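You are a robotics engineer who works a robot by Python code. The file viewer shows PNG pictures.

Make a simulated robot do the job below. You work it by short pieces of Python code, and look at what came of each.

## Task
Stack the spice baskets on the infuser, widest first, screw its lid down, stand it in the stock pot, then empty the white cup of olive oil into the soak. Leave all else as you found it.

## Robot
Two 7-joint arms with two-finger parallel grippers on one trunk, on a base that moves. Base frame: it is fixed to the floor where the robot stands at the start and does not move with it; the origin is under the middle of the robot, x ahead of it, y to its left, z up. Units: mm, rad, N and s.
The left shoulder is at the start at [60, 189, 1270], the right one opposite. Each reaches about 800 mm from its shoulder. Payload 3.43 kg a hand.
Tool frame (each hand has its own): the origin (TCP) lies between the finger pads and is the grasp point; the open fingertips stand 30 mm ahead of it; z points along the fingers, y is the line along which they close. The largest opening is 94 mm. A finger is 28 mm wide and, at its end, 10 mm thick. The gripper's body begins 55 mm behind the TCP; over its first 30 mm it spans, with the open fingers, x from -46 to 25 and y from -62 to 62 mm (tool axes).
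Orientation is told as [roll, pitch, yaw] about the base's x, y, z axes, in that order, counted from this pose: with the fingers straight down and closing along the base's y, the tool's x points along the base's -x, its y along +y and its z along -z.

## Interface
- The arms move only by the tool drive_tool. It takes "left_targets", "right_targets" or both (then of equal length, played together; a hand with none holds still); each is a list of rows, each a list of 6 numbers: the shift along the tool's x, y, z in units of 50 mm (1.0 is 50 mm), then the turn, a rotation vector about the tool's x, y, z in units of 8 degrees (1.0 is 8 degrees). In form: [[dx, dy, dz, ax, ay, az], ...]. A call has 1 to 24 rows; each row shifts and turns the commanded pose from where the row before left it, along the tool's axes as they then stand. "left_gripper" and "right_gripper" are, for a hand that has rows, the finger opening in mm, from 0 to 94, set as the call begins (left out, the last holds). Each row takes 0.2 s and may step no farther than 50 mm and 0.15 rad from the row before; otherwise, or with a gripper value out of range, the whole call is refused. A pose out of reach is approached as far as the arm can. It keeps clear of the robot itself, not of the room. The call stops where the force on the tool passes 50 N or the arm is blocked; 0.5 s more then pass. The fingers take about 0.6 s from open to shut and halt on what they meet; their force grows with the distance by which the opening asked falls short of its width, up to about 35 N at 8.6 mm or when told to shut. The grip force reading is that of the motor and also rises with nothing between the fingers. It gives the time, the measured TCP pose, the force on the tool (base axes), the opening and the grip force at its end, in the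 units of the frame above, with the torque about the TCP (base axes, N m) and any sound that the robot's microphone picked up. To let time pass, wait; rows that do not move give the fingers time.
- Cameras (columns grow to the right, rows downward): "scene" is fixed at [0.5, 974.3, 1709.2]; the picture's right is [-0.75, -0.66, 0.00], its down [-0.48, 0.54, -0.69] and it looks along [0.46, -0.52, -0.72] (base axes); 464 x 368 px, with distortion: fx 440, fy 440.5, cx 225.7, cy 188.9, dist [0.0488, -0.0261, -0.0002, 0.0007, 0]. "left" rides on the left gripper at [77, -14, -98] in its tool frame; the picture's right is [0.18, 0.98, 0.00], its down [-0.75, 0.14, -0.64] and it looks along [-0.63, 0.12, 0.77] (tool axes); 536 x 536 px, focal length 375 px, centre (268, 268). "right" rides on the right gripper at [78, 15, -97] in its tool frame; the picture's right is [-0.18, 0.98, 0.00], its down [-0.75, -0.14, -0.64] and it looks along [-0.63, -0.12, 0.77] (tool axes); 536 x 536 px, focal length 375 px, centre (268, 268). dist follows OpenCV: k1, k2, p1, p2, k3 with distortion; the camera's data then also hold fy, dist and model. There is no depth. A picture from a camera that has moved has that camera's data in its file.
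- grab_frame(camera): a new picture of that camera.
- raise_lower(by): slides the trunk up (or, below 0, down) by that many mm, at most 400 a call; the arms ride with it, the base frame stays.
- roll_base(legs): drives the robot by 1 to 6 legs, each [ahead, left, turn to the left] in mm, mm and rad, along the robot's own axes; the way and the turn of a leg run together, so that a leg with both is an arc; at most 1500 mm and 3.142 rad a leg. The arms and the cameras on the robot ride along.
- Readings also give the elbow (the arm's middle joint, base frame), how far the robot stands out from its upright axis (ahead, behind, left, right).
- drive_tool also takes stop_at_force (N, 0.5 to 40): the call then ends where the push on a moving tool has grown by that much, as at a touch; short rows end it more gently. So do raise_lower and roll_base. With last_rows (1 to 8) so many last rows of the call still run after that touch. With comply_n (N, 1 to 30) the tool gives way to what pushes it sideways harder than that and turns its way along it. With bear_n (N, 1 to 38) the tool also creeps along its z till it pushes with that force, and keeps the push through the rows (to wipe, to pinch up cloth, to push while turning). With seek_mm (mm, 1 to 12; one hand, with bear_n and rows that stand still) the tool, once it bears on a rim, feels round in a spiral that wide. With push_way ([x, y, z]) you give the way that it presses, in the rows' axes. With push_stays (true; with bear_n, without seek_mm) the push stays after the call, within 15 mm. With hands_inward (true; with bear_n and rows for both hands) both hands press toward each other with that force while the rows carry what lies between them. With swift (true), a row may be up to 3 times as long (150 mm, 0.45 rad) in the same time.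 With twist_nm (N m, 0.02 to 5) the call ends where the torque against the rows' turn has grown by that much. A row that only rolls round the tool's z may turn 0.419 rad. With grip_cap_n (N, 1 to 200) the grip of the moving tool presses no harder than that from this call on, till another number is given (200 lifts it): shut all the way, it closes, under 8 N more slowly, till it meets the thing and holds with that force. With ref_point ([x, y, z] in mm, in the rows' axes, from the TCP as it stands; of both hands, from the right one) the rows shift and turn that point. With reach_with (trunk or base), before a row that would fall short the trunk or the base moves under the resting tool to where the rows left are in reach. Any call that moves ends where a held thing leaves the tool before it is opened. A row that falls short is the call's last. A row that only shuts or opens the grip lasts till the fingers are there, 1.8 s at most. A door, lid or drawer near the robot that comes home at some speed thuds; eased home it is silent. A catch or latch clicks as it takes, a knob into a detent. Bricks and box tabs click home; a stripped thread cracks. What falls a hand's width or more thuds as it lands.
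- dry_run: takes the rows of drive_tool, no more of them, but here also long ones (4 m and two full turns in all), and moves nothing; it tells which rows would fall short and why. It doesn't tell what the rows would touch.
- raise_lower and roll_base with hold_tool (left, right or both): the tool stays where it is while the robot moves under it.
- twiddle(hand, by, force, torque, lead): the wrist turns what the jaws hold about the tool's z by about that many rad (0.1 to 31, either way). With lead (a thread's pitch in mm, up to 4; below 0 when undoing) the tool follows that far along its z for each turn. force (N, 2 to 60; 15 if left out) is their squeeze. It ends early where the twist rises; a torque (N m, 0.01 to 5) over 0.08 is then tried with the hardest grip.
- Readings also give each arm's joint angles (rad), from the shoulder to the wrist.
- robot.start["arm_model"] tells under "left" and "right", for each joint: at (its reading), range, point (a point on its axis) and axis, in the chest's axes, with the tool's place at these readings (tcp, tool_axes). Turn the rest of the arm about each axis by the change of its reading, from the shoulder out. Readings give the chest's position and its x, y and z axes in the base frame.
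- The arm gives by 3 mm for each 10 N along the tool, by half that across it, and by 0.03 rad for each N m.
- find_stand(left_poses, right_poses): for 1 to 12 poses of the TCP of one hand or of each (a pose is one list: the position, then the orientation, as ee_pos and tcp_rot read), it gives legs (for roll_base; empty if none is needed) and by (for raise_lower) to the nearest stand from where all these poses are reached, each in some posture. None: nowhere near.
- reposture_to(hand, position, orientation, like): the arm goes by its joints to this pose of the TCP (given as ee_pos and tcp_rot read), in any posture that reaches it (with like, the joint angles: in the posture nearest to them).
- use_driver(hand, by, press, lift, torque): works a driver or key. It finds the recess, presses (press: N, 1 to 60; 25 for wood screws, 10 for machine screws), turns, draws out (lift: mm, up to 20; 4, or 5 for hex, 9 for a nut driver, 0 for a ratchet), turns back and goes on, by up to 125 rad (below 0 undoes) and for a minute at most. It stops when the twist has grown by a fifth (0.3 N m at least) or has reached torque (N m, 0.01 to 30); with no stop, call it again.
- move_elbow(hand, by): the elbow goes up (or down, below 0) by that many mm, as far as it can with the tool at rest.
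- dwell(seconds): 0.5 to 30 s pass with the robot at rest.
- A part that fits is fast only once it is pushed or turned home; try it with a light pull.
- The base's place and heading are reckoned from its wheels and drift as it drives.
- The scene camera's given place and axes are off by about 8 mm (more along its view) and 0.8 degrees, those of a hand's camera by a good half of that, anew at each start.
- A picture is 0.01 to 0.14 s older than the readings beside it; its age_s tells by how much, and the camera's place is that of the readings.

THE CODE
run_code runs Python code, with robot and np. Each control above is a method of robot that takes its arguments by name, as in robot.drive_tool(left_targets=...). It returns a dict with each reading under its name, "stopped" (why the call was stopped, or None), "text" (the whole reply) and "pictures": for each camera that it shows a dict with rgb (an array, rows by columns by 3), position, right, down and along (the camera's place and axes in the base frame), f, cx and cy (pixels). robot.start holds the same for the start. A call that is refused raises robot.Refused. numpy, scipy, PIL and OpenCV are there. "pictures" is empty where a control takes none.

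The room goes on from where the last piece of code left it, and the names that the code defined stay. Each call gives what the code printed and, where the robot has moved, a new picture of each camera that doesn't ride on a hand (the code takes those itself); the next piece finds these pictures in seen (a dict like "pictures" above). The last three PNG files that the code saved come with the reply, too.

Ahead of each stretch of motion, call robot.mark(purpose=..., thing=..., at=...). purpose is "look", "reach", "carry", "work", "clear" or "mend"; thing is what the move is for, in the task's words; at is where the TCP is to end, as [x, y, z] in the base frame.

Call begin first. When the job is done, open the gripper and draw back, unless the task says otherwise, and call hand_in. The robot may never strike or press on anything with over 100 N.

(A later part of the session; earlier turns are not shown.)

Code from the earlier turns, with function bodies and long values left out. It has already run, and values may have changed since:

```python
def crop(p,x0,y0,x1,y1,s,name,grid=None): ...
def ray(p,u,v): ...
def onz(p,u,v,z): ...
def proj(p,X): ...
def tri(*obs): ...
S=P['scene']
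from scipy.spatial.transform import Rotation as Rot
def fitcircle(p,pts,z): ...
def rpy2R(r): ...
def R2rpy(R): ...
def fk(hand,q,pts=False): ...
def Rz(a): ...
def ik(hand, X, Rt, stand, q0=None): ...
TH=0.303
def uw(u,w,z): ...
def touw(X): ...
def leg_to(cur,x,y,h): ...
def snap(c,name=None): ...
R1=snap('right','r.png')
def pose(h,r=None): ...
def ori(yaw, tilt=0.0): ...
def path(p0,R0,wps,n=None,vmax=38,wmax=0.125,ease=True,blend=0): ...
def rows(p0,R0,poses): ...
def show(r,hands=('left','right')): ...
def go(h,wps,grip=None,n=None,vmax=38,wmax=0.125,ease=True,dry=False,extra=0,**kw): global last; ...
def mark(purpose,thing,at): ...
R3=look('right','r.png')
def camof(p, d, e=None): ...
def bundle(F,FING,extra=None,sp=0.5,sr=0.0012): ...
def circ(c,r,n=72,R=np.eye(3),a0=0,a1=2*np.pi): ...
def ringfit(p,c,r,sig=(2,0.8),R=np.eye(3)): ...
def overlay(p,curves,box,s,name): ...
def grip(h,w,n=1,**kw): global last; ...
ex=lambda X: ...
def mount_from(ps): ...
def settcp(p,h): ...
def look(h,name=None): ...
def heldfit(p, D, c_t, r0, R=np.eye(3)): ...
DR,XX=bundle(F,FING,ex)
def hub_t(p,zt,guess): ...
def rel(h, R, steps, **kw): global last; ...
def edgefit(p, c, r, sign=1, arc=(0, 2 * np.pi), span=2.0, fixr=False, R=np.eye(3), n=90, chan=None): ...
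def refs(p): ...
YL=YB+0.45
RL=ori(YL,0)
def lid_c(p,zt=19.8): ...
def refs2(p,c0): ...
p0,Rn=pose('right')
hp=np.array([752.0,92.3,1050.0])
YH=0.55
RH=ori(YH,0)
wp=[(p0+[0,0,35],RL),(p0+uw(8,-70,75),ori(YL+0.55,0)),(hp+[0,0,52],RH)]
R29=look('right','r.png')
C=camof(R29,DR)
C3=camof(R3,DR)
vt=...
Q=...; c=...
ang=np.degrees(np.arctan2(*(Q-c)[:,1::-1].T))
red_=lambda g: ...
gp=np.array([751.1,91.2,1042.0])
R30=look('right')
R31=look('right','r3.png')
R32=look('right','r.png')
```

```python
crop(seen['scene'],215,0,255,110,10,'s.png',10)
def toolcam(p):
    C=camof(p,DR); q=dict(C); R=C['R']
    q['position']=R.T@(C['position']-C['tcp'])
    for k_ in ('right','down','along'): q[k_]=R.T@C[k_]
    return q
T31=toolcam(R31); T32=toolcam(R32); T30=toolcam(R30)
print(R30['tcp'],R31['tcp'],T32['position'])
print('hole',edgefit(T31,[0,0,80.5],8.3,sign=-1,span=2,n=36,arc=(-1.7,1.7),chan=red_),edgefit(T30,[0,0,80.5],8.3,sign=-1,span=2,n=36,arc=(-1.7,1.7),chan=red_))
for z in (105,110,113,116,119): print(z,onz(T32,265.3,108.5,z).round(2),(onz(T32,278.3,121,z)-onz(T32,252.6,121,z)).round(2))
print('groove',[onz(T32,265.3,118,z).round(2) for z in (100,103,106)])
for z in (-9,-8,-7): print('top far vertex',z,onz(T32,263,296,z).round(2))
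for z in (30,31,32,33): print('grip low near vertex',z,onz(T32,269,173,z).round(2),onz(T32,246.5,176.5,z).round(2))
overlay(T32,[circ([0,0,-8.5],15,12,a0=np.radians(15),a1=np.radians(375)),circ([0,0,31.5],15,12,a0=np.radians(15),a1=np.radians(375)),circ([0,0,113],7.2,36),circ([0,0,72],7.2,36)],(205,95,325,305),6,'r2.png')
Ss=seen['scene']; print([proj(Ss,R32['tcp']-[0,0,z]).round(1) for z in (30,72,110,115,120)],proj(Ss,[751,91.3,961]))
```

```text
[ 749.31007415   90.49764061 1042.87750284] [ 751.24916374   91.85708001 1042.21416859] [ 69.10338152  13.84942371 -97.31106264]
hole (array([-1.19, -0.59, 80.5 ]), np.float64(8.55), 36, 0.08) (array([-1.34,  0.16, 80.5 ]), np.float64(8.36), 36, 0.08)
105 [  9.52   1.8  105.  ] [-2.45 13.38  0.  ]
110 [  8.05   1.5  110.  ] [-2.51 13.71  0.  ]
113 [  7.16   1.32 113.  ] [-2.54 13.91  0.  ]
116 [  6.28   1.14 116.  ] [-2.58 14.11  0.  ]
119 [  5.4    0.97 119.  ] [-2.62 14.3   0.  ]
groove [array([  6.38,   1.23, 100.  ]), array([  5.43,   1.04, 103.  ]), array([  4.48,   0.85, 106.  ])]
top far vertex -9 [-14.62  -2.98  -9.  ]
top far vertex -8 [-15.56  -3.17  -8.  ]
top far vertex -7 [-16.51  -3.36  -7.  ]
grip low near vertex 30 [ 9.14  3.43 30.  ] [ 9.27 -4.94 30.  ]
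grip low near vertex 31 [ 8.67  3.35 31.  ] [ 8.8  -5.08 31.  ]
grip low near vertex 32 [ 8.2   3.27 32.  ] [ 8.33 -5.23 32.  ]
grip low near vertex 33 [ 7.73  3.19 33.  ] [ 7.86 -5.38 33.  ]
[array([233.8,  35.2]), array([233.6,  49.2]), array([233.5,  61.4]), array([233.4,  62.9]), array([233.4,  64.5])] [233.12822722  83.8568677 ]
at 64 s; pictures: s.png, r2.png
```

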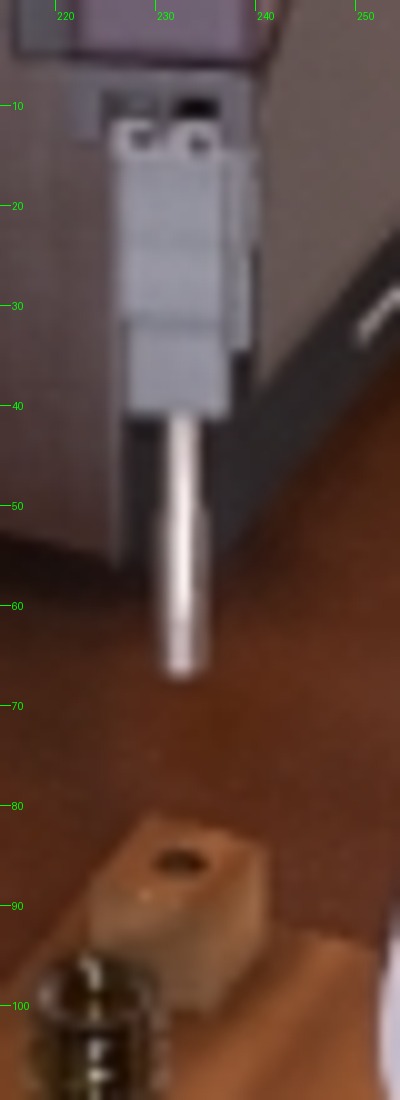

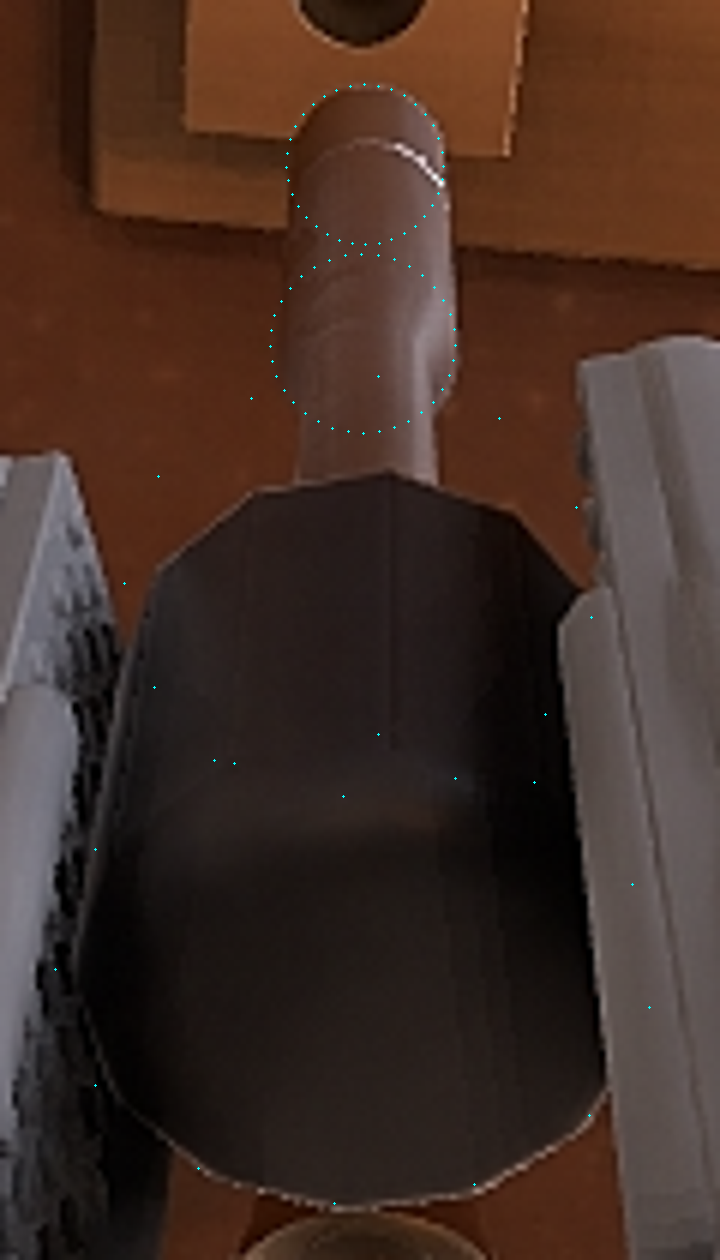

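```python
tt=np.array([-1.0,0,116.5])
YS=2.95; RS=ori(YS,0)
p0,Rn=pose('right')
rod=np.array([654.5,294.0,1013.6])
tgt=rod+[0,0,11]-RS@tt+RS@[0,1,0]*22
print(tgt,touw(tgt))
wp=[((p0+tgt)/2+[0,0,3],ori((YS+0.55)/2,0)),(tgt,RS)]
go('right',wp,wmax=0.135,dry=True)
go('right',wp,wmax=0.135,extra=1)
R33=look('right','r.png')
uv=proj(camof(R33,DR),rod); print(uv)
crop(R33,int(uv[0])-60,int(uv[1])-45,int(uv[0])+60,int(uv[1])+45,10,'r2.png',5)
```

```text
[ 651.29240396  272.21212889 1141.1       ] [ 702.8471733    65.47586998 1141.1       ]
every row is in reach
t 68.6 stopped None
right [647.3, 272.5, 1140.5] uw [ 699.1   66.9 1140.5] [0.001, 0.003, 2.953] F [-0.1, 0.3, -0.5] T [0.0, 0.0, 0.01] w 29.0 gf 27.2 q [-0.44, 0.421, 0.368, 1.52, -0.003, 0.829, -2.215]
  > right joints allow a turn about the tool's z of: [5.236, -0.698]
[226.85169956 121.21726593]
at 69 s; pictures: scene, r.png, r2.png
```

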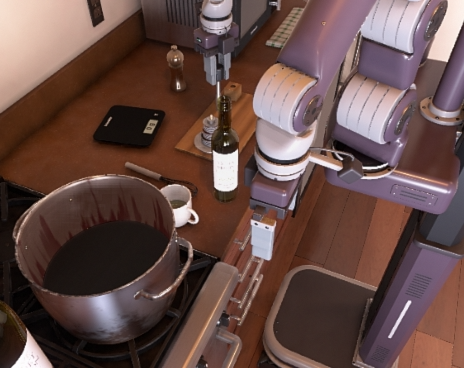

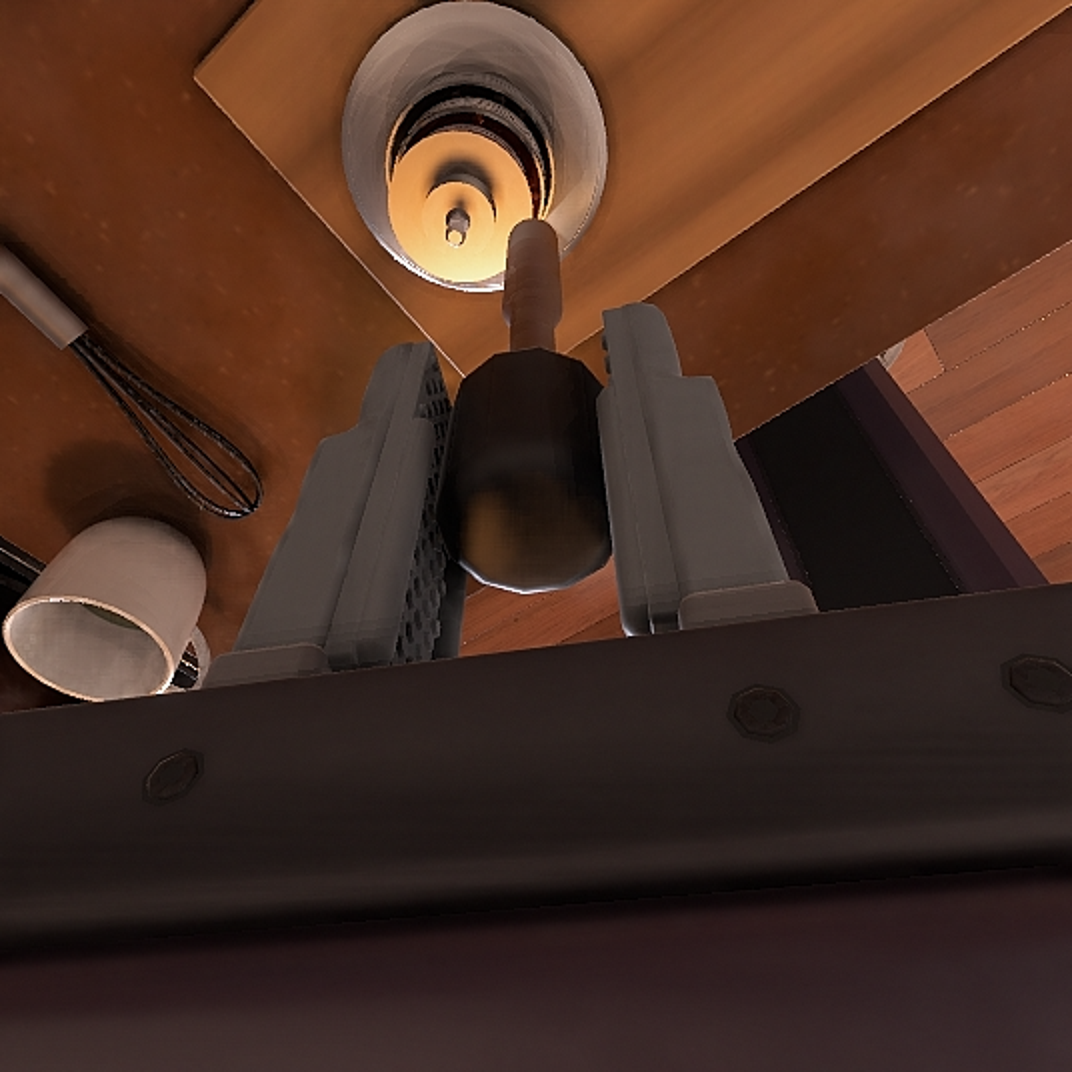

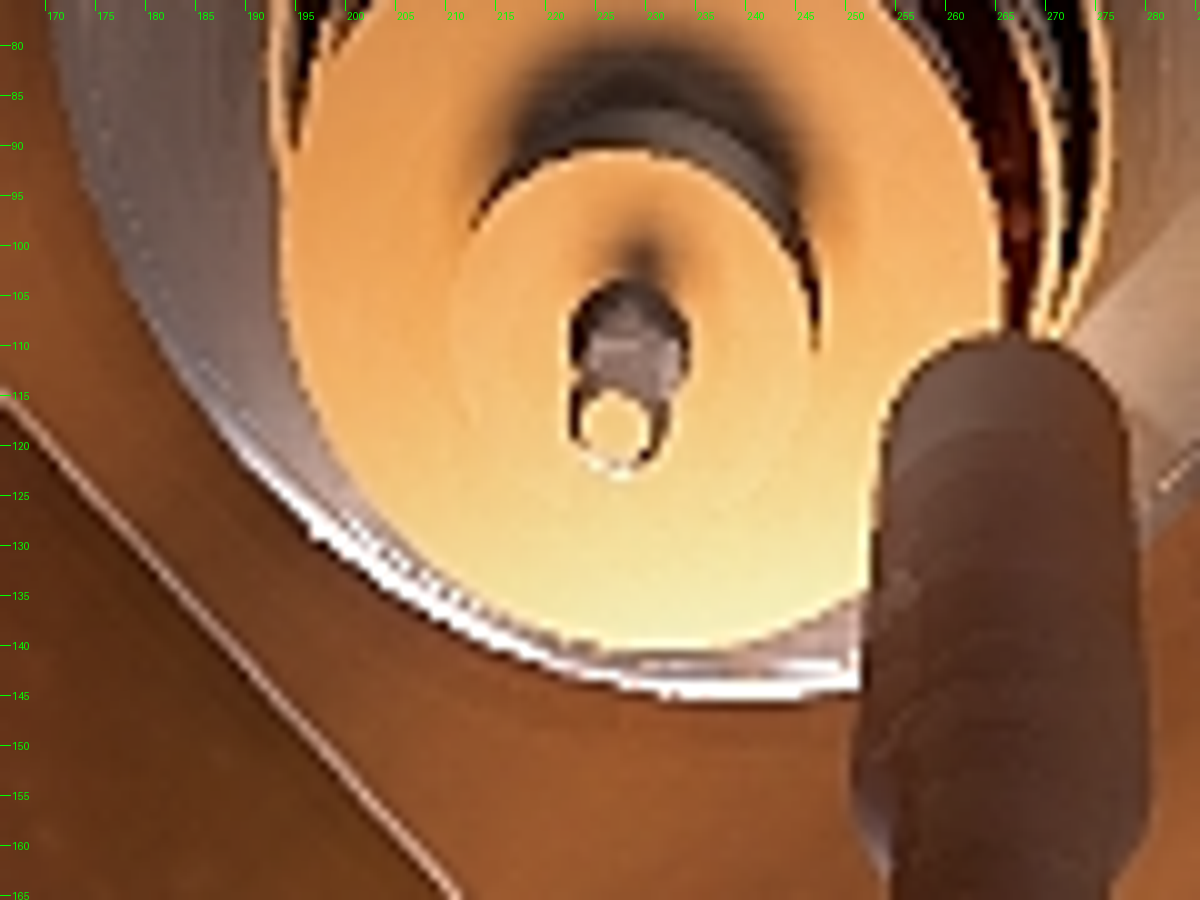

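```python
T=toolcam(R33); C=camof(R33,DR)
e=edgefit(T,tt,7.05,sign=-1,span=1.5,n=40,arc=(-1.4,1.7),chan=red_); print('sleeve',e)
e2=edgefit(T,tt,7.05,sign=-1,span=1.5,n=40,arc=(-1.4,1.7),chan=red_,fixr=True); print('sleeve',e2)
tt=e2[0]
tip=onz(C,227,118.1,1013.6); print(tip)
grn=lambda g:g[...,1]
def refs3(p,c0):
    C=camof(p,DR)
    return edgefit(C,[*c0[:2],927.0],50.35,span=3,fixr=True,arc=(-2.0,2.0)),edgefit(C,[*c0[:2],991.5],22.75,span=2,fixr=True,chan=red_,arc=(-1.8,1.8))
f33,l33=refs3(R33,tip); print(f33,l33)
c=C['tcp']+C['R']@tt; dl=tip-c; d1=dl+[0,0,4]; print(d1)
rel('right',RS,[d1*.3,d1*.45,d1*.25,[0,0,0]])
R34=look('right','r.png'); f,l=refs3(R34,tip); c=R34['tcp']+R34['R']@tt
print(f,l,c); print('need',(tip+f[0]-f33[0]-c).round(2),(tip+l[0]-l33[0]-c).round(2))
```

```text
sleeve (array([ -0.81,   0.27, 116.5 ]), np.float64(6.97), 40, 0.07)
sleeve (array([ -0.93,   0.27, 116.5 ]), 7.05, 40, 0.09)
[ 656.08520613  293.15781739 1013.6       ]
(array([655.55, 292.99, 927.  ]), 50.35, 74, 0.13) (array([656.65, 292.95, 991.5 ]), 22.75, 90, 0.12)
[ 7.05925832 21.78849004 -6.09461925]
t 70.0 stopped None
right [656.0, 293.8, 1135.1] uw [ 713.8   84.7 1135.1] [0.003, 0.003, 2.953] F [-0.6, 0.0, -0.7] T [0.01, -0.03, 0.01] w 29.0 gf 27.6 q [-0.466, 0.501, 0.344, 1.433, -0.003, 0.864, -2.187]
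  > right joints allow a turn about the tool's z of: [5.061, -0.698]
(array([655.74, 293.49, 927.  ]), 50.35, 71, 0.13) (array([656.76, 293.5 , 991.5 ]), 22.75, 87, 0.14) [ 656.17304497  294.64959261 1017.89988171]
need [ 0.1  -0.99 -4.3 ] [ 0.02 -0.94 -4.3 ]
at 70 s; pictures: scene, r.png
```

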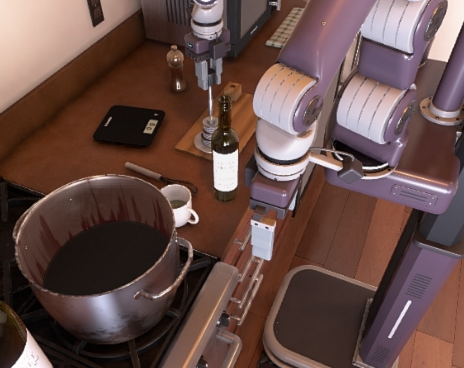

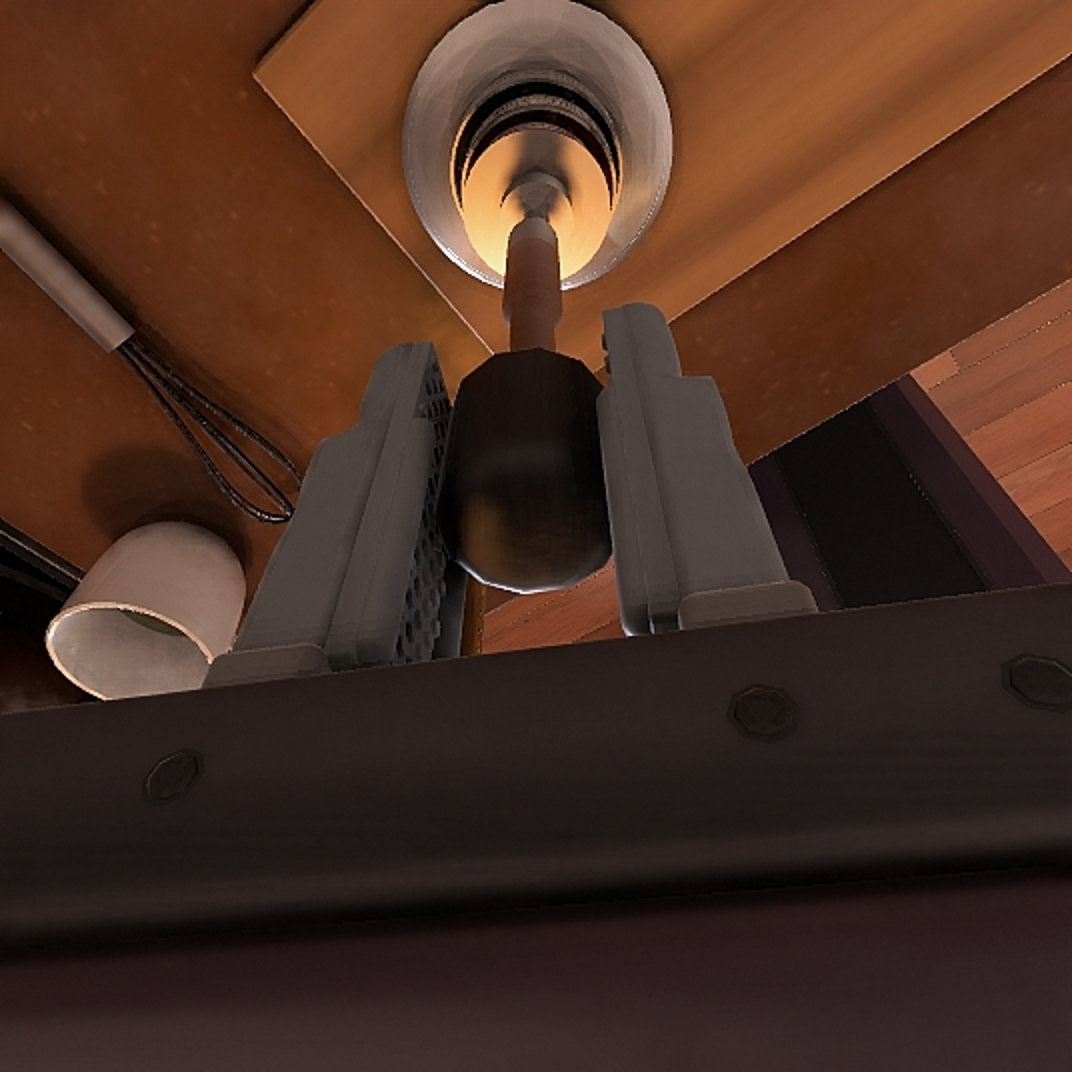

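```python
mark('work','infuser handle',[655.5,293,1120])
rel('right',RS,[[0.1,-0.95,-1]]+[[0,0,-1.5]]*11,stop_at_force=3)
R35=look('right'); f,l=refs3(R35,tip); c=R35['tcp']+R35['R']@tt
print(f,l,c); print('need',(tip+f[0]-f33[0]-c).round(2),(tip+l[0]-l33[0]-c).round(2))
crop(R35,205,50,325,170,9,'r2.png',5)
```

```text
t 72.2 stopped stopped in row 8 (right hand): the force on the tool changed by as much as was asked; the commanded pose now lies on the row's line, as far along as the tool got
right [657.5, 292.2, 1123.4] uw [ 714.7   82.7 1123.4] [0.001, -0.001, 2.952] F [-1.0, 0.8, 0.1] T [0.01, 0.04, 0.03] w 29.0 gf 27.7 q [-0.459, 0.513, 0.354, 1.435, 0.0, 0.838, -2.194]
  > right joints allow a turn about the tool's z of: [5.061, -0.698]
  > stopped in row 8 (right hand): the force on the tool changed by as much as was asked; the commanded pose now lies on the row's line, as far along as the tool got
(array([653.74, 293.68, 927.  ]), 50.35, 76, 0.02) (array([656.87, 293.33, 991.5 ]), 22.75, 78, 0.34) [ 655.31538295  293.2350521  1008.26247569]
need [-1.04  0.61  5.34] [0.99 0.3  5.34]
at 72 s; pictures: scene, r2.png
```

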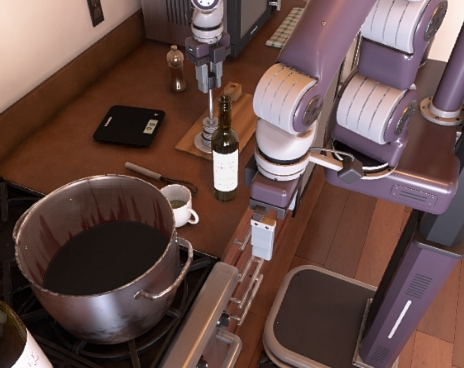

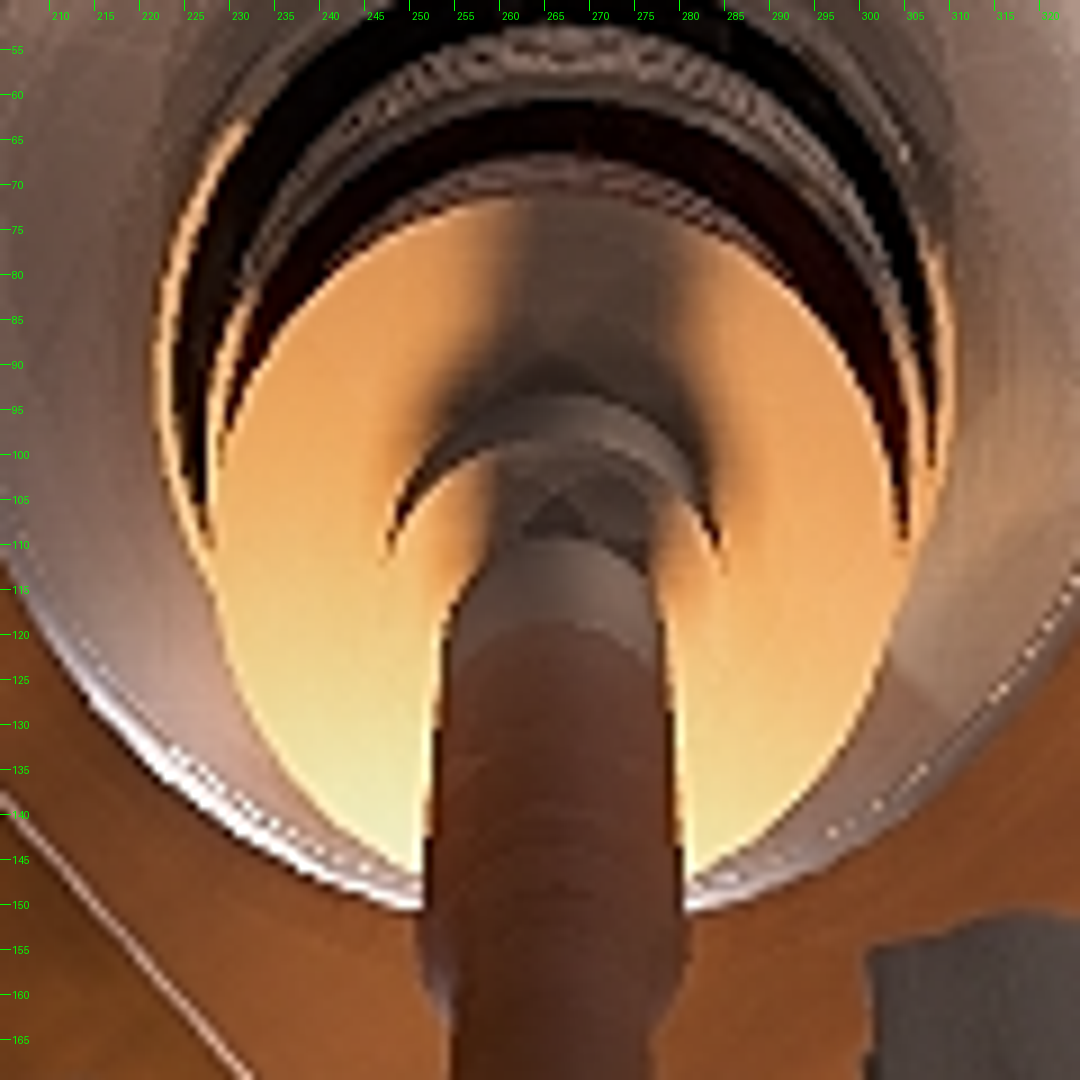

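```python
u8=np.radians(8)
rw=[[0,0,0,0,0,a/u8] for a in [0.15]+[0.3]*15+[0.15]]
try:
    last=robot.drive_tool(right_targets=rw,bear_n=4,twist_nm=0.2,ref_point=[-0.9,0.27,0])
except robot.Refused as e:
    print('refused',e)
show(last,('right',))
R36=look('right','r.png'); c=R36['tcp']+R36['R']@tt; print(c)
crop(R36,205,50,325,170,9,'r2.png',5)
```

```text
t 76.0 stopped None
right [655.2, 292.8, 1122.8] uw [ 712.7   84.  1122.8] [0.006, -0.002, -1.855] F [2.7, -0.9, 3.4] T [0.01, 0.07, 0.0] w 29.0 gf 27.9 q [-0.466, 0.506, 0.375, 1.419, -0.009, 0.841, 2.621]
  > right joints allow a turn about the tool's z of: [0.349, -5.585]
[ 656.56222665  293.71078935 1006.94836588]
at 76 s; pictures: scene, r.png, r2.png
```

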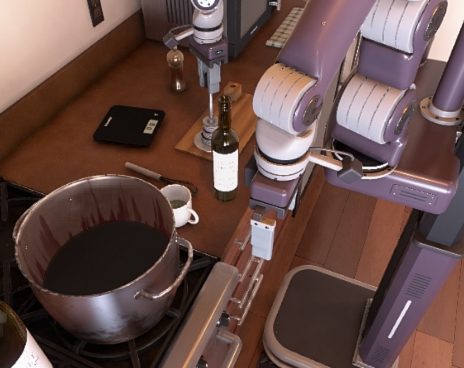

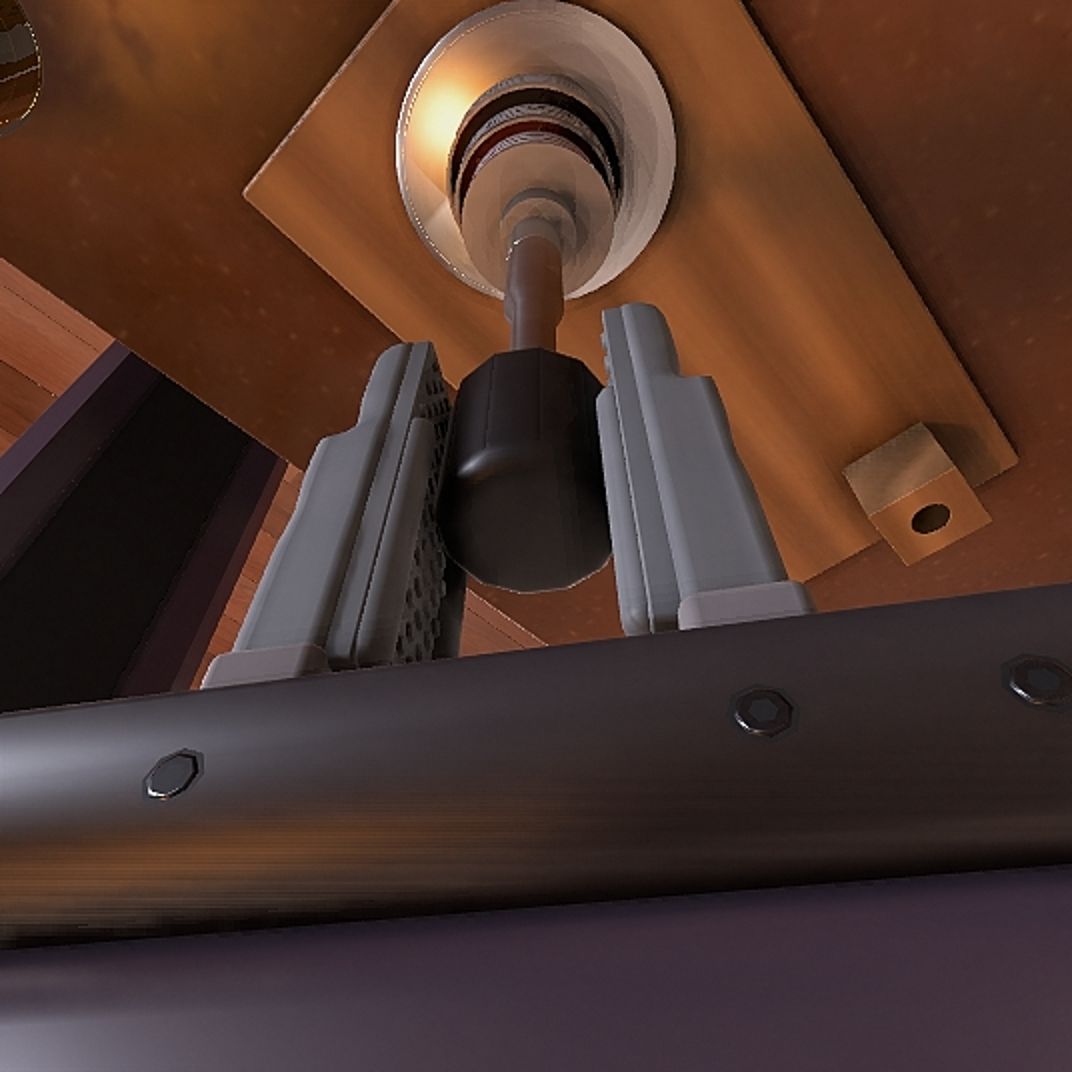

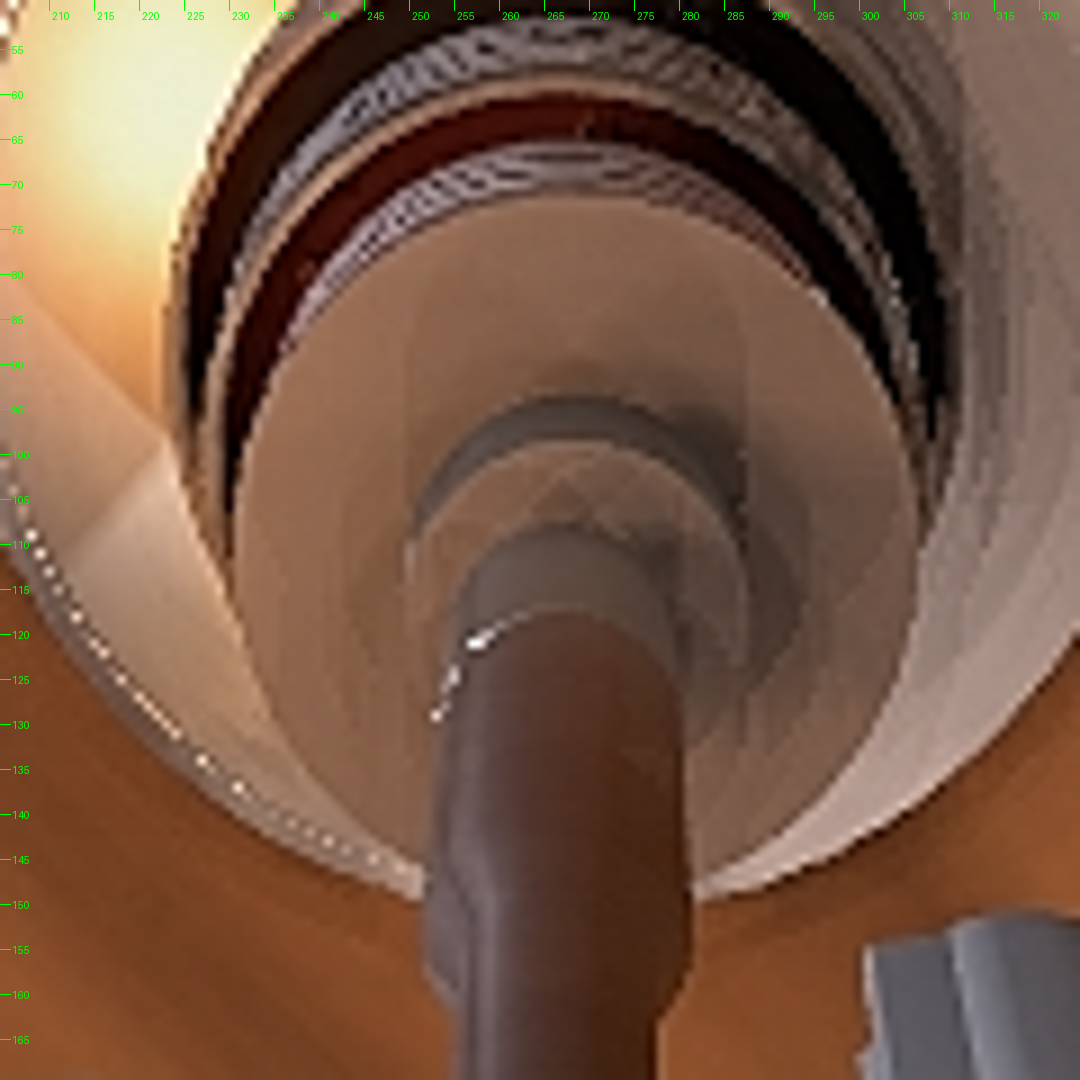

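```python
def boxpts(x0,x1,y0,y1,z0,z1,n=4):
    g=np.meshgrid(np.linspace(x0,x1,n),np.linspace(y0,y1,n),np.linspace(z0,z1,n)); return np.stack([a.ravel() for a in g],1)
def handpts(h,w):
    cy=-14 if h=='left' else 15
    Pp=[boxpts(-14,14,w/2,w/2+12,0,30,3),boxpts(-14,14,-w/2-12,-w/2,0,30,3),boxpts(-15,15,w/2,w/2+17,-55,0,3),boxpts(-15,15,-w/2-17,-w/2,-55,0,3),
        boxpts(-46,25,-62,62,-85,-55,5),boxpts(-60,45,-50,50,-130,-85,4),boxpts(55,100,cy-20,cy+20,-125,-85,3)]
    for z in (-130,-160,-205,-240): Pp.append(circ([0,0,z],55,12))
    return np.vstack(Pp)
def cyl(Pw,c,r,z0,z1):
    dr=np.linalg.norm(Pw[:,:2]-np.array(c[:2]),axis=1)-r; dz=np.maximum(z0-Pw[:,2],Pw[:,2]-z1)
    return np.where((dr<0)&(dz<0),np.maximum(dr,dz),np.hypot(np.maximum(dr,0),np.maximum(dz,0))).min()
BOT=np.array([499.,412]); POT=np.array([490.,759]); CUP=np.array([537.,546]); INF=np.array([655.5,293.3])
def clear(Pw):
    U=Pw@Rz(TH)
    ctr=np.where(U[:,0]>535,U[:,2]-910,np.hypot(535-U[:,0],np.maximum(U[:,2]-910,0))).min()
    return dict(bottle=min(cyl(Pw,BOT,38,900,1125),cyl(Pw,BOT,16,900,1195)),pot=cyl(Pw,POT,136,900,1107),inf=min(cyl(Pw,INF,30.5,900,950),cyl(Pw,INF,25.5,900,992),cyl(Pw,INF,11,900,1003),cyl(Pw,INF,7.5,900,1100),cyl(Pw,INF,15,1100,1132)),ctr=ctr)
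def standof(r): return (*r['chest position'][:2],r['robot x, y, heading'][2],r['chest position'][2])
def check(h,poses,w,st=None,q=None,every=1):
    st=st or standof(last); q=np.array(last[h+'_joint angles'] if q is None else q); HP=handpts(h,w)
    for i,(p,R) in enumerate(poses):
        q,e=ik(h,p,R,st,q)
        if i%every==0 or i==len(poses)-1: print(i,touw(p).round(),q.round(2),e,{k:int(v) for k,v in clear(p+HP@R.T).items()})
    return q
print(last['chest position'],last['trunk travel left (down, up)'],last['left_ee_pos'],last['left_joint angles'])
AL=np.radians(48); RLH=ori(TH-0.12,AL)
ui=touw([*INF,928.3]); print(ui)
contact=np.array([*INF,928.3])+Rz(TH-0.12)@[-9,0,0]
hold=contact-RLH@[14,0,30]; prehold=hold+Rz(TH-0.12)@[-32,0,48]
print(touw(hold),touw(prehold))
pl,Rl=pose('left')
wpL=[(uw(455,360,1165),ori(TH,0)),(uw(475,200,1105),ori(TH-0.1,0.1)),(uw(545,112,1050),ori(TH-0.12,0.5)),(prehold,RLH)]
ps=path(pl,Rl,wpL); check('left',ps+[(hold,RLH)],72)
go('left',wpL,dry=True)
```

```text
[220.5, 149.1, 1270.7] [-842.0, 148.0] [228.2, 608.9, 1210.8] [1.25, 0.01, 0.059, 2.292, 0.0, 0.782, -1.25]
[713.15539689  84.34761338 928.3       ]
[691.38656218  86.97248504 958.77794575] [ 659.61668583   90.80327567 1006.77794575]
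0 [ 406.  496. 1206.] [ 1.2  -0.01  0.08  2.34  0.    0.75 -1.2 ] 0.0 {'bottle': 234, 'pot': 156, 'inf': 441, 'ctr': 289}
1 [ 418.  463. 1196.] [ 1.1  -0.08  0.1   2.43  0.    0.69 -1.1 ] 0.0 {'bottle': 199, 'pot': 147, 'inf': 405, 'ctr': 275}
2 [ 430.  430. 1186.] [ 0.97 -0.13  0.12  2.51  0.    0.64 -0.97] 0.0 {'bottle': 164, 'pot': 142, 'inf': 370, 'ctr': 262}
3 [ 442.  396. 1176.] [ 0.81 -0.2   0.2   2.55  0.    0.59 -0.81] 0.0 {'bottle': 131, 'pot': 142, 'inf': 336, 'ctr': 248}
4 [ 454.  363. 1166.] [ 0.62 -0.27  0.31  2.55  0.    0.56 -0.62] 0.0 {'bottle': 101, 'pot': 148, 'inf': 302, 'ctr': 235}
5 [ 459.  328. 1153.] [ 0.44 -0.29  0.39  2.55  0.02  0.5  -0.47] 6.6 {'bottle': 84, 'pot': 163, 'inf': 273, 'ctr': 221}
6 [ 463.  294. 1140.] [ 0.22 -0.29  0.46  2.55  0.03  0.43 -0.29] 11.0 {'bottle': 73, 'pot': 178, 'inf': 248, 'ctr': 208}
7 [ 468.  260. 1127.] [-0.02 -0.29  0.53  2.55  0.02  0.33 -0.06] 9.5 {'bottle': 65, 'pot': 195, 'inf': 226, 'ctr': 194}
8 [ 472.  225. 1115.] [-0.25 -0.29  0.58  2.55 -0.05  0.23  0.22] 2.0 {'bottle': 58, 'pot': 217, 'inf': 208, 'ctr': 180}
9 [ 480.  193. 1101.] [-0.45 -0.29  0.7   2.46 -0.28  0.15  0.63] 0.0 {'bottle': 49, 'pot': 238, 'inf': 192, 'ctr': 166}
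10 [ 501.  167. 1085.] [-0.59 -0.29  0.86  2.35 -1.5   0.11  1.97] 0.0 {'bottle': 35, 'pot': 252, 'inf': 174, 'ctr': 146}
11 [ 522.  141. 1068.] [-0.7  -0.29  1.03  2.2  -2.04  0.22  2.61] 0.0 {'bottle': 28, 'pot': 269, 'inf': 156, 'ctr': 125}
12 [ 542.  115. 1052.] [-0.8  -0.29  1.22  2.01 -2.11  0.35  2.76] 0.0 {'bottle': 39, 'pot': 287, 'inf': 130, 'ctr': 109}
13 [ 575.  107. 1039.] [-0.77 -0.27  1.36  1.84 -2.22  0.44  2.84] 0.0 {'bottle': 39, 'pot': 288, 'inf': 95, 'ctr': 96}
14 [ 609.  100. 1026.] [-0.73 -0.2   1.46  1.67 -2.33  0.53  2.9 ] 0.0 {'bottle': 41, 'pot': 287, 'inf': 60, 'ctr': 83}
15 [ 643.   94. 1013.] [-0.69 -0.08  1.53  1.49 -2.42  0.62  2.95] 0.0 {'bottle': 44, 'pot': 288, 'inf': 29, 'ctr': 72}
16 [ 660.   91. 1007.] [-0.67 -0.01  1.55  1.4  -2.46  0.67  2.97] 0.0 {'bottle': 45, 'pot': 290, 'inf': 17, 'ctr': 66}
17 [691.  87. 959.] [-0.61  0.25  1.56  1.12 -2.53  0.66  2.98] 0.0 {'bottle': 50, 'pot': 290, 'inf': 5, 'ctr': 18}
left hand would fall short: row 6, 7, 8, 9, 10, 11, 12, 13, 16, 17 (row 6: joint 2, 4 at its end (1 is at the shoulder); short by 13.0 mm and 0.017 rad; another posture of the arm reaches the last pose; with reach_with the robot looks for a place from which the rows are in reach)
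at 76 s; pictures: scene
```

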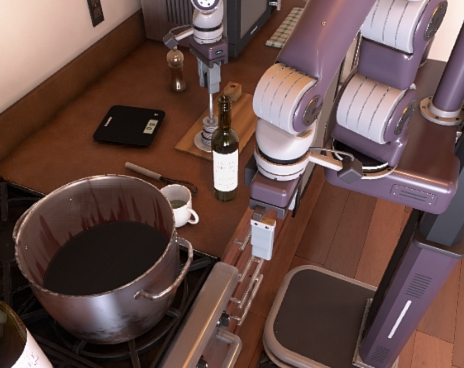

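```python
from scipy.interpolate import PchipInterpolator
def fkw(h,q,st):
    x,r=fk(h,q); Rc=Rz(st[2]); return Rc@x+np.array([st[0],st[1],st[3]]),Rc@r
def jpath(h,Q,st,p0,R0_,pend=None,vmax=40,wmax=0.13,n=None):
    Q=np.array(Q); s=np.r_[0,np.cumsum(np.linalg.norm(np.diff(Q,axis=0),axis=1))]
    f=PchipInterpolator(s,Q); ss=np.linspace(0,s[-1],120); PP=[fkw(h,f(x),st) for x in ss]
    e0=p0-PP[0][0]
    wps=[(p+e0*(1-x/s[-1]),R) for (p,R),x in zip(PP[1:],ss[1:])]
    return wps
st=standof(last); q0=np.array(last['left_joint angles'])
qh,e=ik('left',hold,RLH,st,[-0.6,0.25,1.4,1.2,0.6,-0.66,-0.1]); print(qh.round(2),e)
qp,e=ik('left',prehold,RLH,st,qh); print(qp.round(2),e)
qb,e=ik('left',uw(462,330,1085),ori(TH+0.1,0),st,q0); print(qb.round(2),e)
qb2,e=ik('left',uw(462,215,1045),ori(TH-0.15,0),st,qb); print(qb2.round(2),e)
Rc_=Rot.from_rotvec(uw(np.sin(0.75),np.cos(0.75),0)*-0.22).as_matrix()@ori(TH-0.3,0)
qc,e=ik('left',uw(505,92,1020),Rc_,st,[-0.75,-0.2,1.0,2.2,0,-0.05,0.4]); print(qc.round(2),e)
wps=jpath('left',[q0,qb,qb2,qc,qp],st,pl,Rl)
ps=path(pl,Rl,wps); check('left',ps+[(hold,RLH)],72)
print(robot.dry_run(left_targets=rows(pl,Rl,ps+[(hold,RLH)]))['text'])
```

```text
[-0.61  0.31  1.46  1.21  0.58 -0.7  -0.12] 0.0
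[-0.67  0.06  1.45  1.48  0.65 -0.7  -0.13] 0.0
[ 0.43 -0.05  0.53  2.55  0.01  0.12 -0.33] 0.0
[-0.32  0.08  0.67  2.49 -0.01 -0.09  0.18] 0.0
[-0.73 -0.03  1.04  2.03 -0.05 -0.11  0.48] 0.0
0 [ 406.  502. 1198.] [ 1.21  0.02  0.09  2.33  0.    0.72 -1.19] 0.0 {'bottle': 236, 'pot': 152, 'inf': 443, 'ctr': 281}
1 [ 420.  479. 1173.] [ 1.12  0.01  0.14  2.39  0.    0.61 -1.06] 0.0 {'bottle': 205, 'pot': 137, 'inf': 411, 'ctr': 253}
2 [ 431.  452. 1150.] [ 1.03  0.01  0.19  2.45  0.01  0.5  -0.94] 0.0 {'bottle': 173, 'pot': 129, 'inf': 379, 'ctr': 227}
3 [ 440.  424. 1130.] [ 0.91  0.02  0.25  2.51  0.01  0.39 -0.81] 0.0 {'bottle': 138, 'pot': 121, 'inf': 348, 'ctr': 204}
4 [ 448.  393. 1111.] [ 0.78  0.01  0.32  2.55  0.01  0.28 -0.66] 0.0 {'bottle': 105, 'pot': 117, 'inf': 317, 'ctr': 184}
5 [ 455.  361. 1095.] [ 0.61 -0.02  0.45  2.55  0.01  0.19 -0.5 ] 0.0 {'bottle': 75, 'pot': 121, 'inf': 286, 'ctr': 166}
6 [ 464.  328. 1082.] [ 0.41 -0.03  0.53  2.55  0.01  0.1  -0.32] 0.0 {'bottle': 51, 'pot': 132, 'inf': 256, 'ctr': 151}
7 [ 473.  294. 1071.] [ 0.19  0.01  0.56  2.55  0.02  0.01 -0.17] 0.0 {'bottle': 41, 'pot': 148, 'inf': 228, 'ctr': 138}
8 [ 475.  260. 1059.] [-0.02  0.04  0.61  2.52 -0.   -0.05 -0.01] 0.0 {'bottle': 34, 'pot': 174, 'inf': 204, 'ctr': 127}
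9 [ 468.  226. 1048.] [-0.24  0.09  0.64  2.5  -0.01 -0.09  0.13] 0.0 {'bottle': 33, 'pot': 207, 'inf': 195, 'ctr': 117}
10 [ 464.  193. 1037.] [-0.44  0.13  0.67  2.46 -0.02 -0.14  0.26] 0.0 {'bottle': 31, 'pot': 239, 'inf': 192, 'ctr': 108}
11 [ 476.  159. 1031.] [-0.57  0.17  0.67  2.4  -0.02 -0.18  0.35] 0.0 {'bottle': 36, 'pot': 265, 'inf': 179, 'ctr': 96}
12 [ 489.  125. 1027.] [-0.66  0.2   0.68  2.33 -0.02 -0.22  0.41] 0.0 {'bottle': 48, 'pot': 290, 'inf': 163, 'ctr': 87}
13 [ 505.   93. 1020.] [-0.73  0.25  0.68  2.25 -0.02 -0.26  0.45] 0.0 {'bottle': 65, 'pot': 313, 'inf': 144, 'ctr': 76}
14 [ 531.   71. 1008.] [-0.73  0.32  0.7   2.16  0.   -0.36  0.45] 0.0 {'bottle': 73, 'pot': 322, 'inf': 121, 'ctr': 59}
15 [ 559.   56. 1003.] [-0.72  0.37  0.73  2.09  0.06 -0.47  0.42] 0.0 {'bottle': 78, 'pot': 327, 'inf': 91, 'ctr': 52}
16 [ 585.   50. 1002.] [-0.72  0.4   0.75  2.04  0.15 -0.59  0.37] 0.0 {'bottle': 79, 'pot': 325, 'inf': 65, 'ctr': 51}
17 [ 611.   52. 1003.] [-0.71  0.44  0.76  2.01  0.25 -0.7   0.3 ] 0.0 {'bottle': 74, 'pot': 319, 'inf': 38, 'ctr': 53}
18 [ 634.   63. 1004.] [-0.69  0.47  0.77  1.97  0.35 -0.8   0.21] 0.0 {'bottle': 65, 'pot': 309, 'inf': 18, 'ctr': 57}
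19 [ 652.   81. 1006.] [-0.68  0.51  0.78  1.95  0.46 -0.89  0.12] 0.0 {'bottle': 52, 'pot': 296, 'inf': 11, 'ctr': 63}
20 [ 660.   91. 1007.] [-0.67  0.53  0.78  1.94  0.51 -0.93  0.07] 0.0 {'bottle': 45, 'pot': 290, 'inf': 17, 'ctr': 66}
21 [691.  87. 959.] [-0.61  0.73  0.76  1.75  0.46 -0.92  0.06] 0.0 {'bottle': 50, 'pot': 290, 'inf': 5, 'ctr': 18}
left hand would fall short: row 7, 8, 9, 10, 11, 12, 13, 14, 15, 16, 17, 18, 19, 20, 21, 22 (row 7: the arm would meet the robot's body; short by 31.0 mm and 0.017 rad; another posture of the arm reaches the last pose; with reach_with the robot looks for a place from which the rows are in reach)
at 76 s; pictures: scene
```

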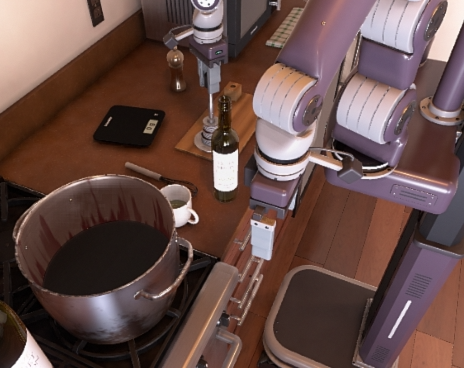

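```python
def botmodel(c): return [circ([*c,z],r,48) for z,r in [(910,35),(1000,35),(1085,35),(1130,15),(1185,15)]]
overlay(camof(R1,DR),botmodel(BOT),(336,0,536,180),5,'r.png')
overlay(S,botmodel(BOT),(195,85,255,210),8,'s.png')
pl,Rl=pose('left')
def tiltdir(bear,a,yaw): # hand pointing down and, by a, toward bearing (counter frame)
    return Rot.from_rotvec(uw(-np.sin(bear),np.cos(bear),0)*-a).as_matrix()@ori(TH+yaw,0)
wpL=[(uw(470,370,1150),ori(TH,0)),(uw(497,265,1112),ori(TH-0.1,0)),(uw(492,170,1070),tiltdir(-0.55,0.03,-0.3)),(uw(522,92,1035),tiltdir(-0.72,0.25,-0.35)),(uw(590,72,1015),tiltdir(-0.48,0.6,-0.25)),(prehold,RLH)]
ps=path(pl,Rl,wpL,vmax=36); check('left',ps+[(hold,RLH)],72)
print(robot.dry_run(left_targets=rows(pl,Rl,ps+[(hold,RLH)]))['text'])
```

```text
0 [ 407.  498. 1204.] [ 1.2  -0.01  0.08  2.33  0.    0.74 -1.2 ] 0.0 {'bottle': 234, 'pot': 154, 'inf': 441, 'ctr': 287}
1 [ 422.  468. 1192.] [ 1.09 -0.05  0.11  2.41  0.    0.67 -1.09] 0.0 {'bottle': 199, 'pot': 140, 'inf': 406, 'ctr': 270}
2 [ 437.  438. 1179.] [ 0.96 -0.08  0.13  2.48  0.    0.61 -0.96] 0.0 {'bottle': 164, 'pot': 131, 'inf': 370, 'ctr': 253}
3 [ 452.  408. 1166.] [ 0.81 -0.1   0.16  2.54  0.    0.54 -0.81] 0.0 {'bottle': 130, 'pot': 126, 'inf': 335, 'ctr': 236}
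4 [ 466.  377. 1153.] [ 0.65 -0.12  0.24  2.55  0.    0.48 -0.65] 0.0 {'bottle': 97, 'pot': 127, 'inf': 300, 'ctr': 219}
5 [ 476.  345. 1141.] [ 0.47 -0.15  0.32  2.55  0.    0.42 -0.49] 0.0 {'bottle': 70, 'pot': 138, 'inf': 268, 'ctr': 205}
6 [ 485.  312. 1129.] [ 0.28 -0.14  0.37  2.55  0.    0.36 -0.34] 0.0 {'bottle': 47, 'pot': 147, 'inf': 238, 'ctr': 192}
7 [ 493.  279. 1117.] [ 0.09 -0.1   0.41  2.53  0.    0.3  -0.18] 0.0 {'bottle': 34, 'pot': 161, 'inf': 209, 'ctr': 178}
8 [ 496.  246. 1104.] [-0.09 -0.06  0.45  2.51  0.01  0.23 -0.06] 0.0 {'bottle': 27, 'pot': 183, 'inf': 189, 'ctr': 164}
9 [ 494.  214. 1089.] [-0.27 -0.01  0.49  2.49  0.03  0.16  0.03] 0.0 {'bottle': 21, 'pot': 211, 'inf': 175, 'ctr': 150}
10 [ 493.  181. 1075.] [-0.43  0.05  0.52  2.45  0.04  0.09  0.11] 0.0 {'bottle': 12, 'pot': 242, 'inf': 169, 'ctr': 135}
11 [ 500.  149. 1061.] [-0.54 -0.02  0.74  2.28  0.21  0.06  0.02] 0.0 {'bottle': 24, 'pot': 268, 'inf': 156, 'ctr': 120}
12 [ 512.  118. 1047.] [-0.62  0.14  0.65  2.3  -0.13 -0.12  0.42] 0.0 {'bottle': 43, 'pot': 291, 'inf': 141, 'ctr': 103}
13 [ 526.   91. 1034.] [-0.68  0.19  0.69  2.23 -0.02 -0.24  0.36] 0.0 {'bottle': 61, 'pot': 310, 'inf': 126, 'ctr': 87}
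14 [ 549.   84. 1027.] [-0.68  0.23  0.74  2.19  0.09 -0.4   0.28] 0.0 {'bottle': 59, 'pot': 308, 'inf': 106, 'ctr': 79}
15 [ 571.   77. 1020.] [-0.67  0.27  0.79  2.13  0.14 -0.55  0.26] 0.0 {'bottle': 58, 'pot': 307, 'inf': 81, 'ctr': 72}
16 [ 595.   73. 1014.] [-0.67  0.32  0.83  2.07  0.2  -0.69  0.24] 0.0 {'bottle': 57, 'pot': 305, 'inf': 56, 'ctr': 66}
17 [ 621.   80. 1011.] [-0.68  0.38  0.83  2.01  0.34 -0.78  0.15] 0.0 {'bottle': 51, 'pot': 298, 'inf': 34, 'ctr': 66}
18 [ 647.   87. 1008.] [-0.67  0.45  0.83  1.95  0.46 -0.87  0.09] 0.0 {'bottle': 46, 'pot': 292, 'inf': 20, 'ctr': 66}
19 [ 660.   91. 1007.] [-0.67  0.49  0.83  1.91  0.52 -0.91  0.06] 0.0 {'bottle': 45, 'pot': 290, 'inf': 17, 'ctr': 66}
20 [691.  87. 959.] [-0.61  0.69  0.82  1.71  0.46 -0.91  0.05] 0.0 {'bottle': 50, 'pot': 290, 'inf': 5, 'ctr': 18}
left hand would fall short: row 11, 12, 13, 14, 15, 16, 17, 18, 19, 20, 21 (row 11: the arm would meet the robot's body; short by 6.0 mm and 0.017 rad; another posture of the arm reaches the last pose; with reach_with the robot looks for a place from which the rows are in reach)
at 76 s; pictures: scene, r.png, s.png
```

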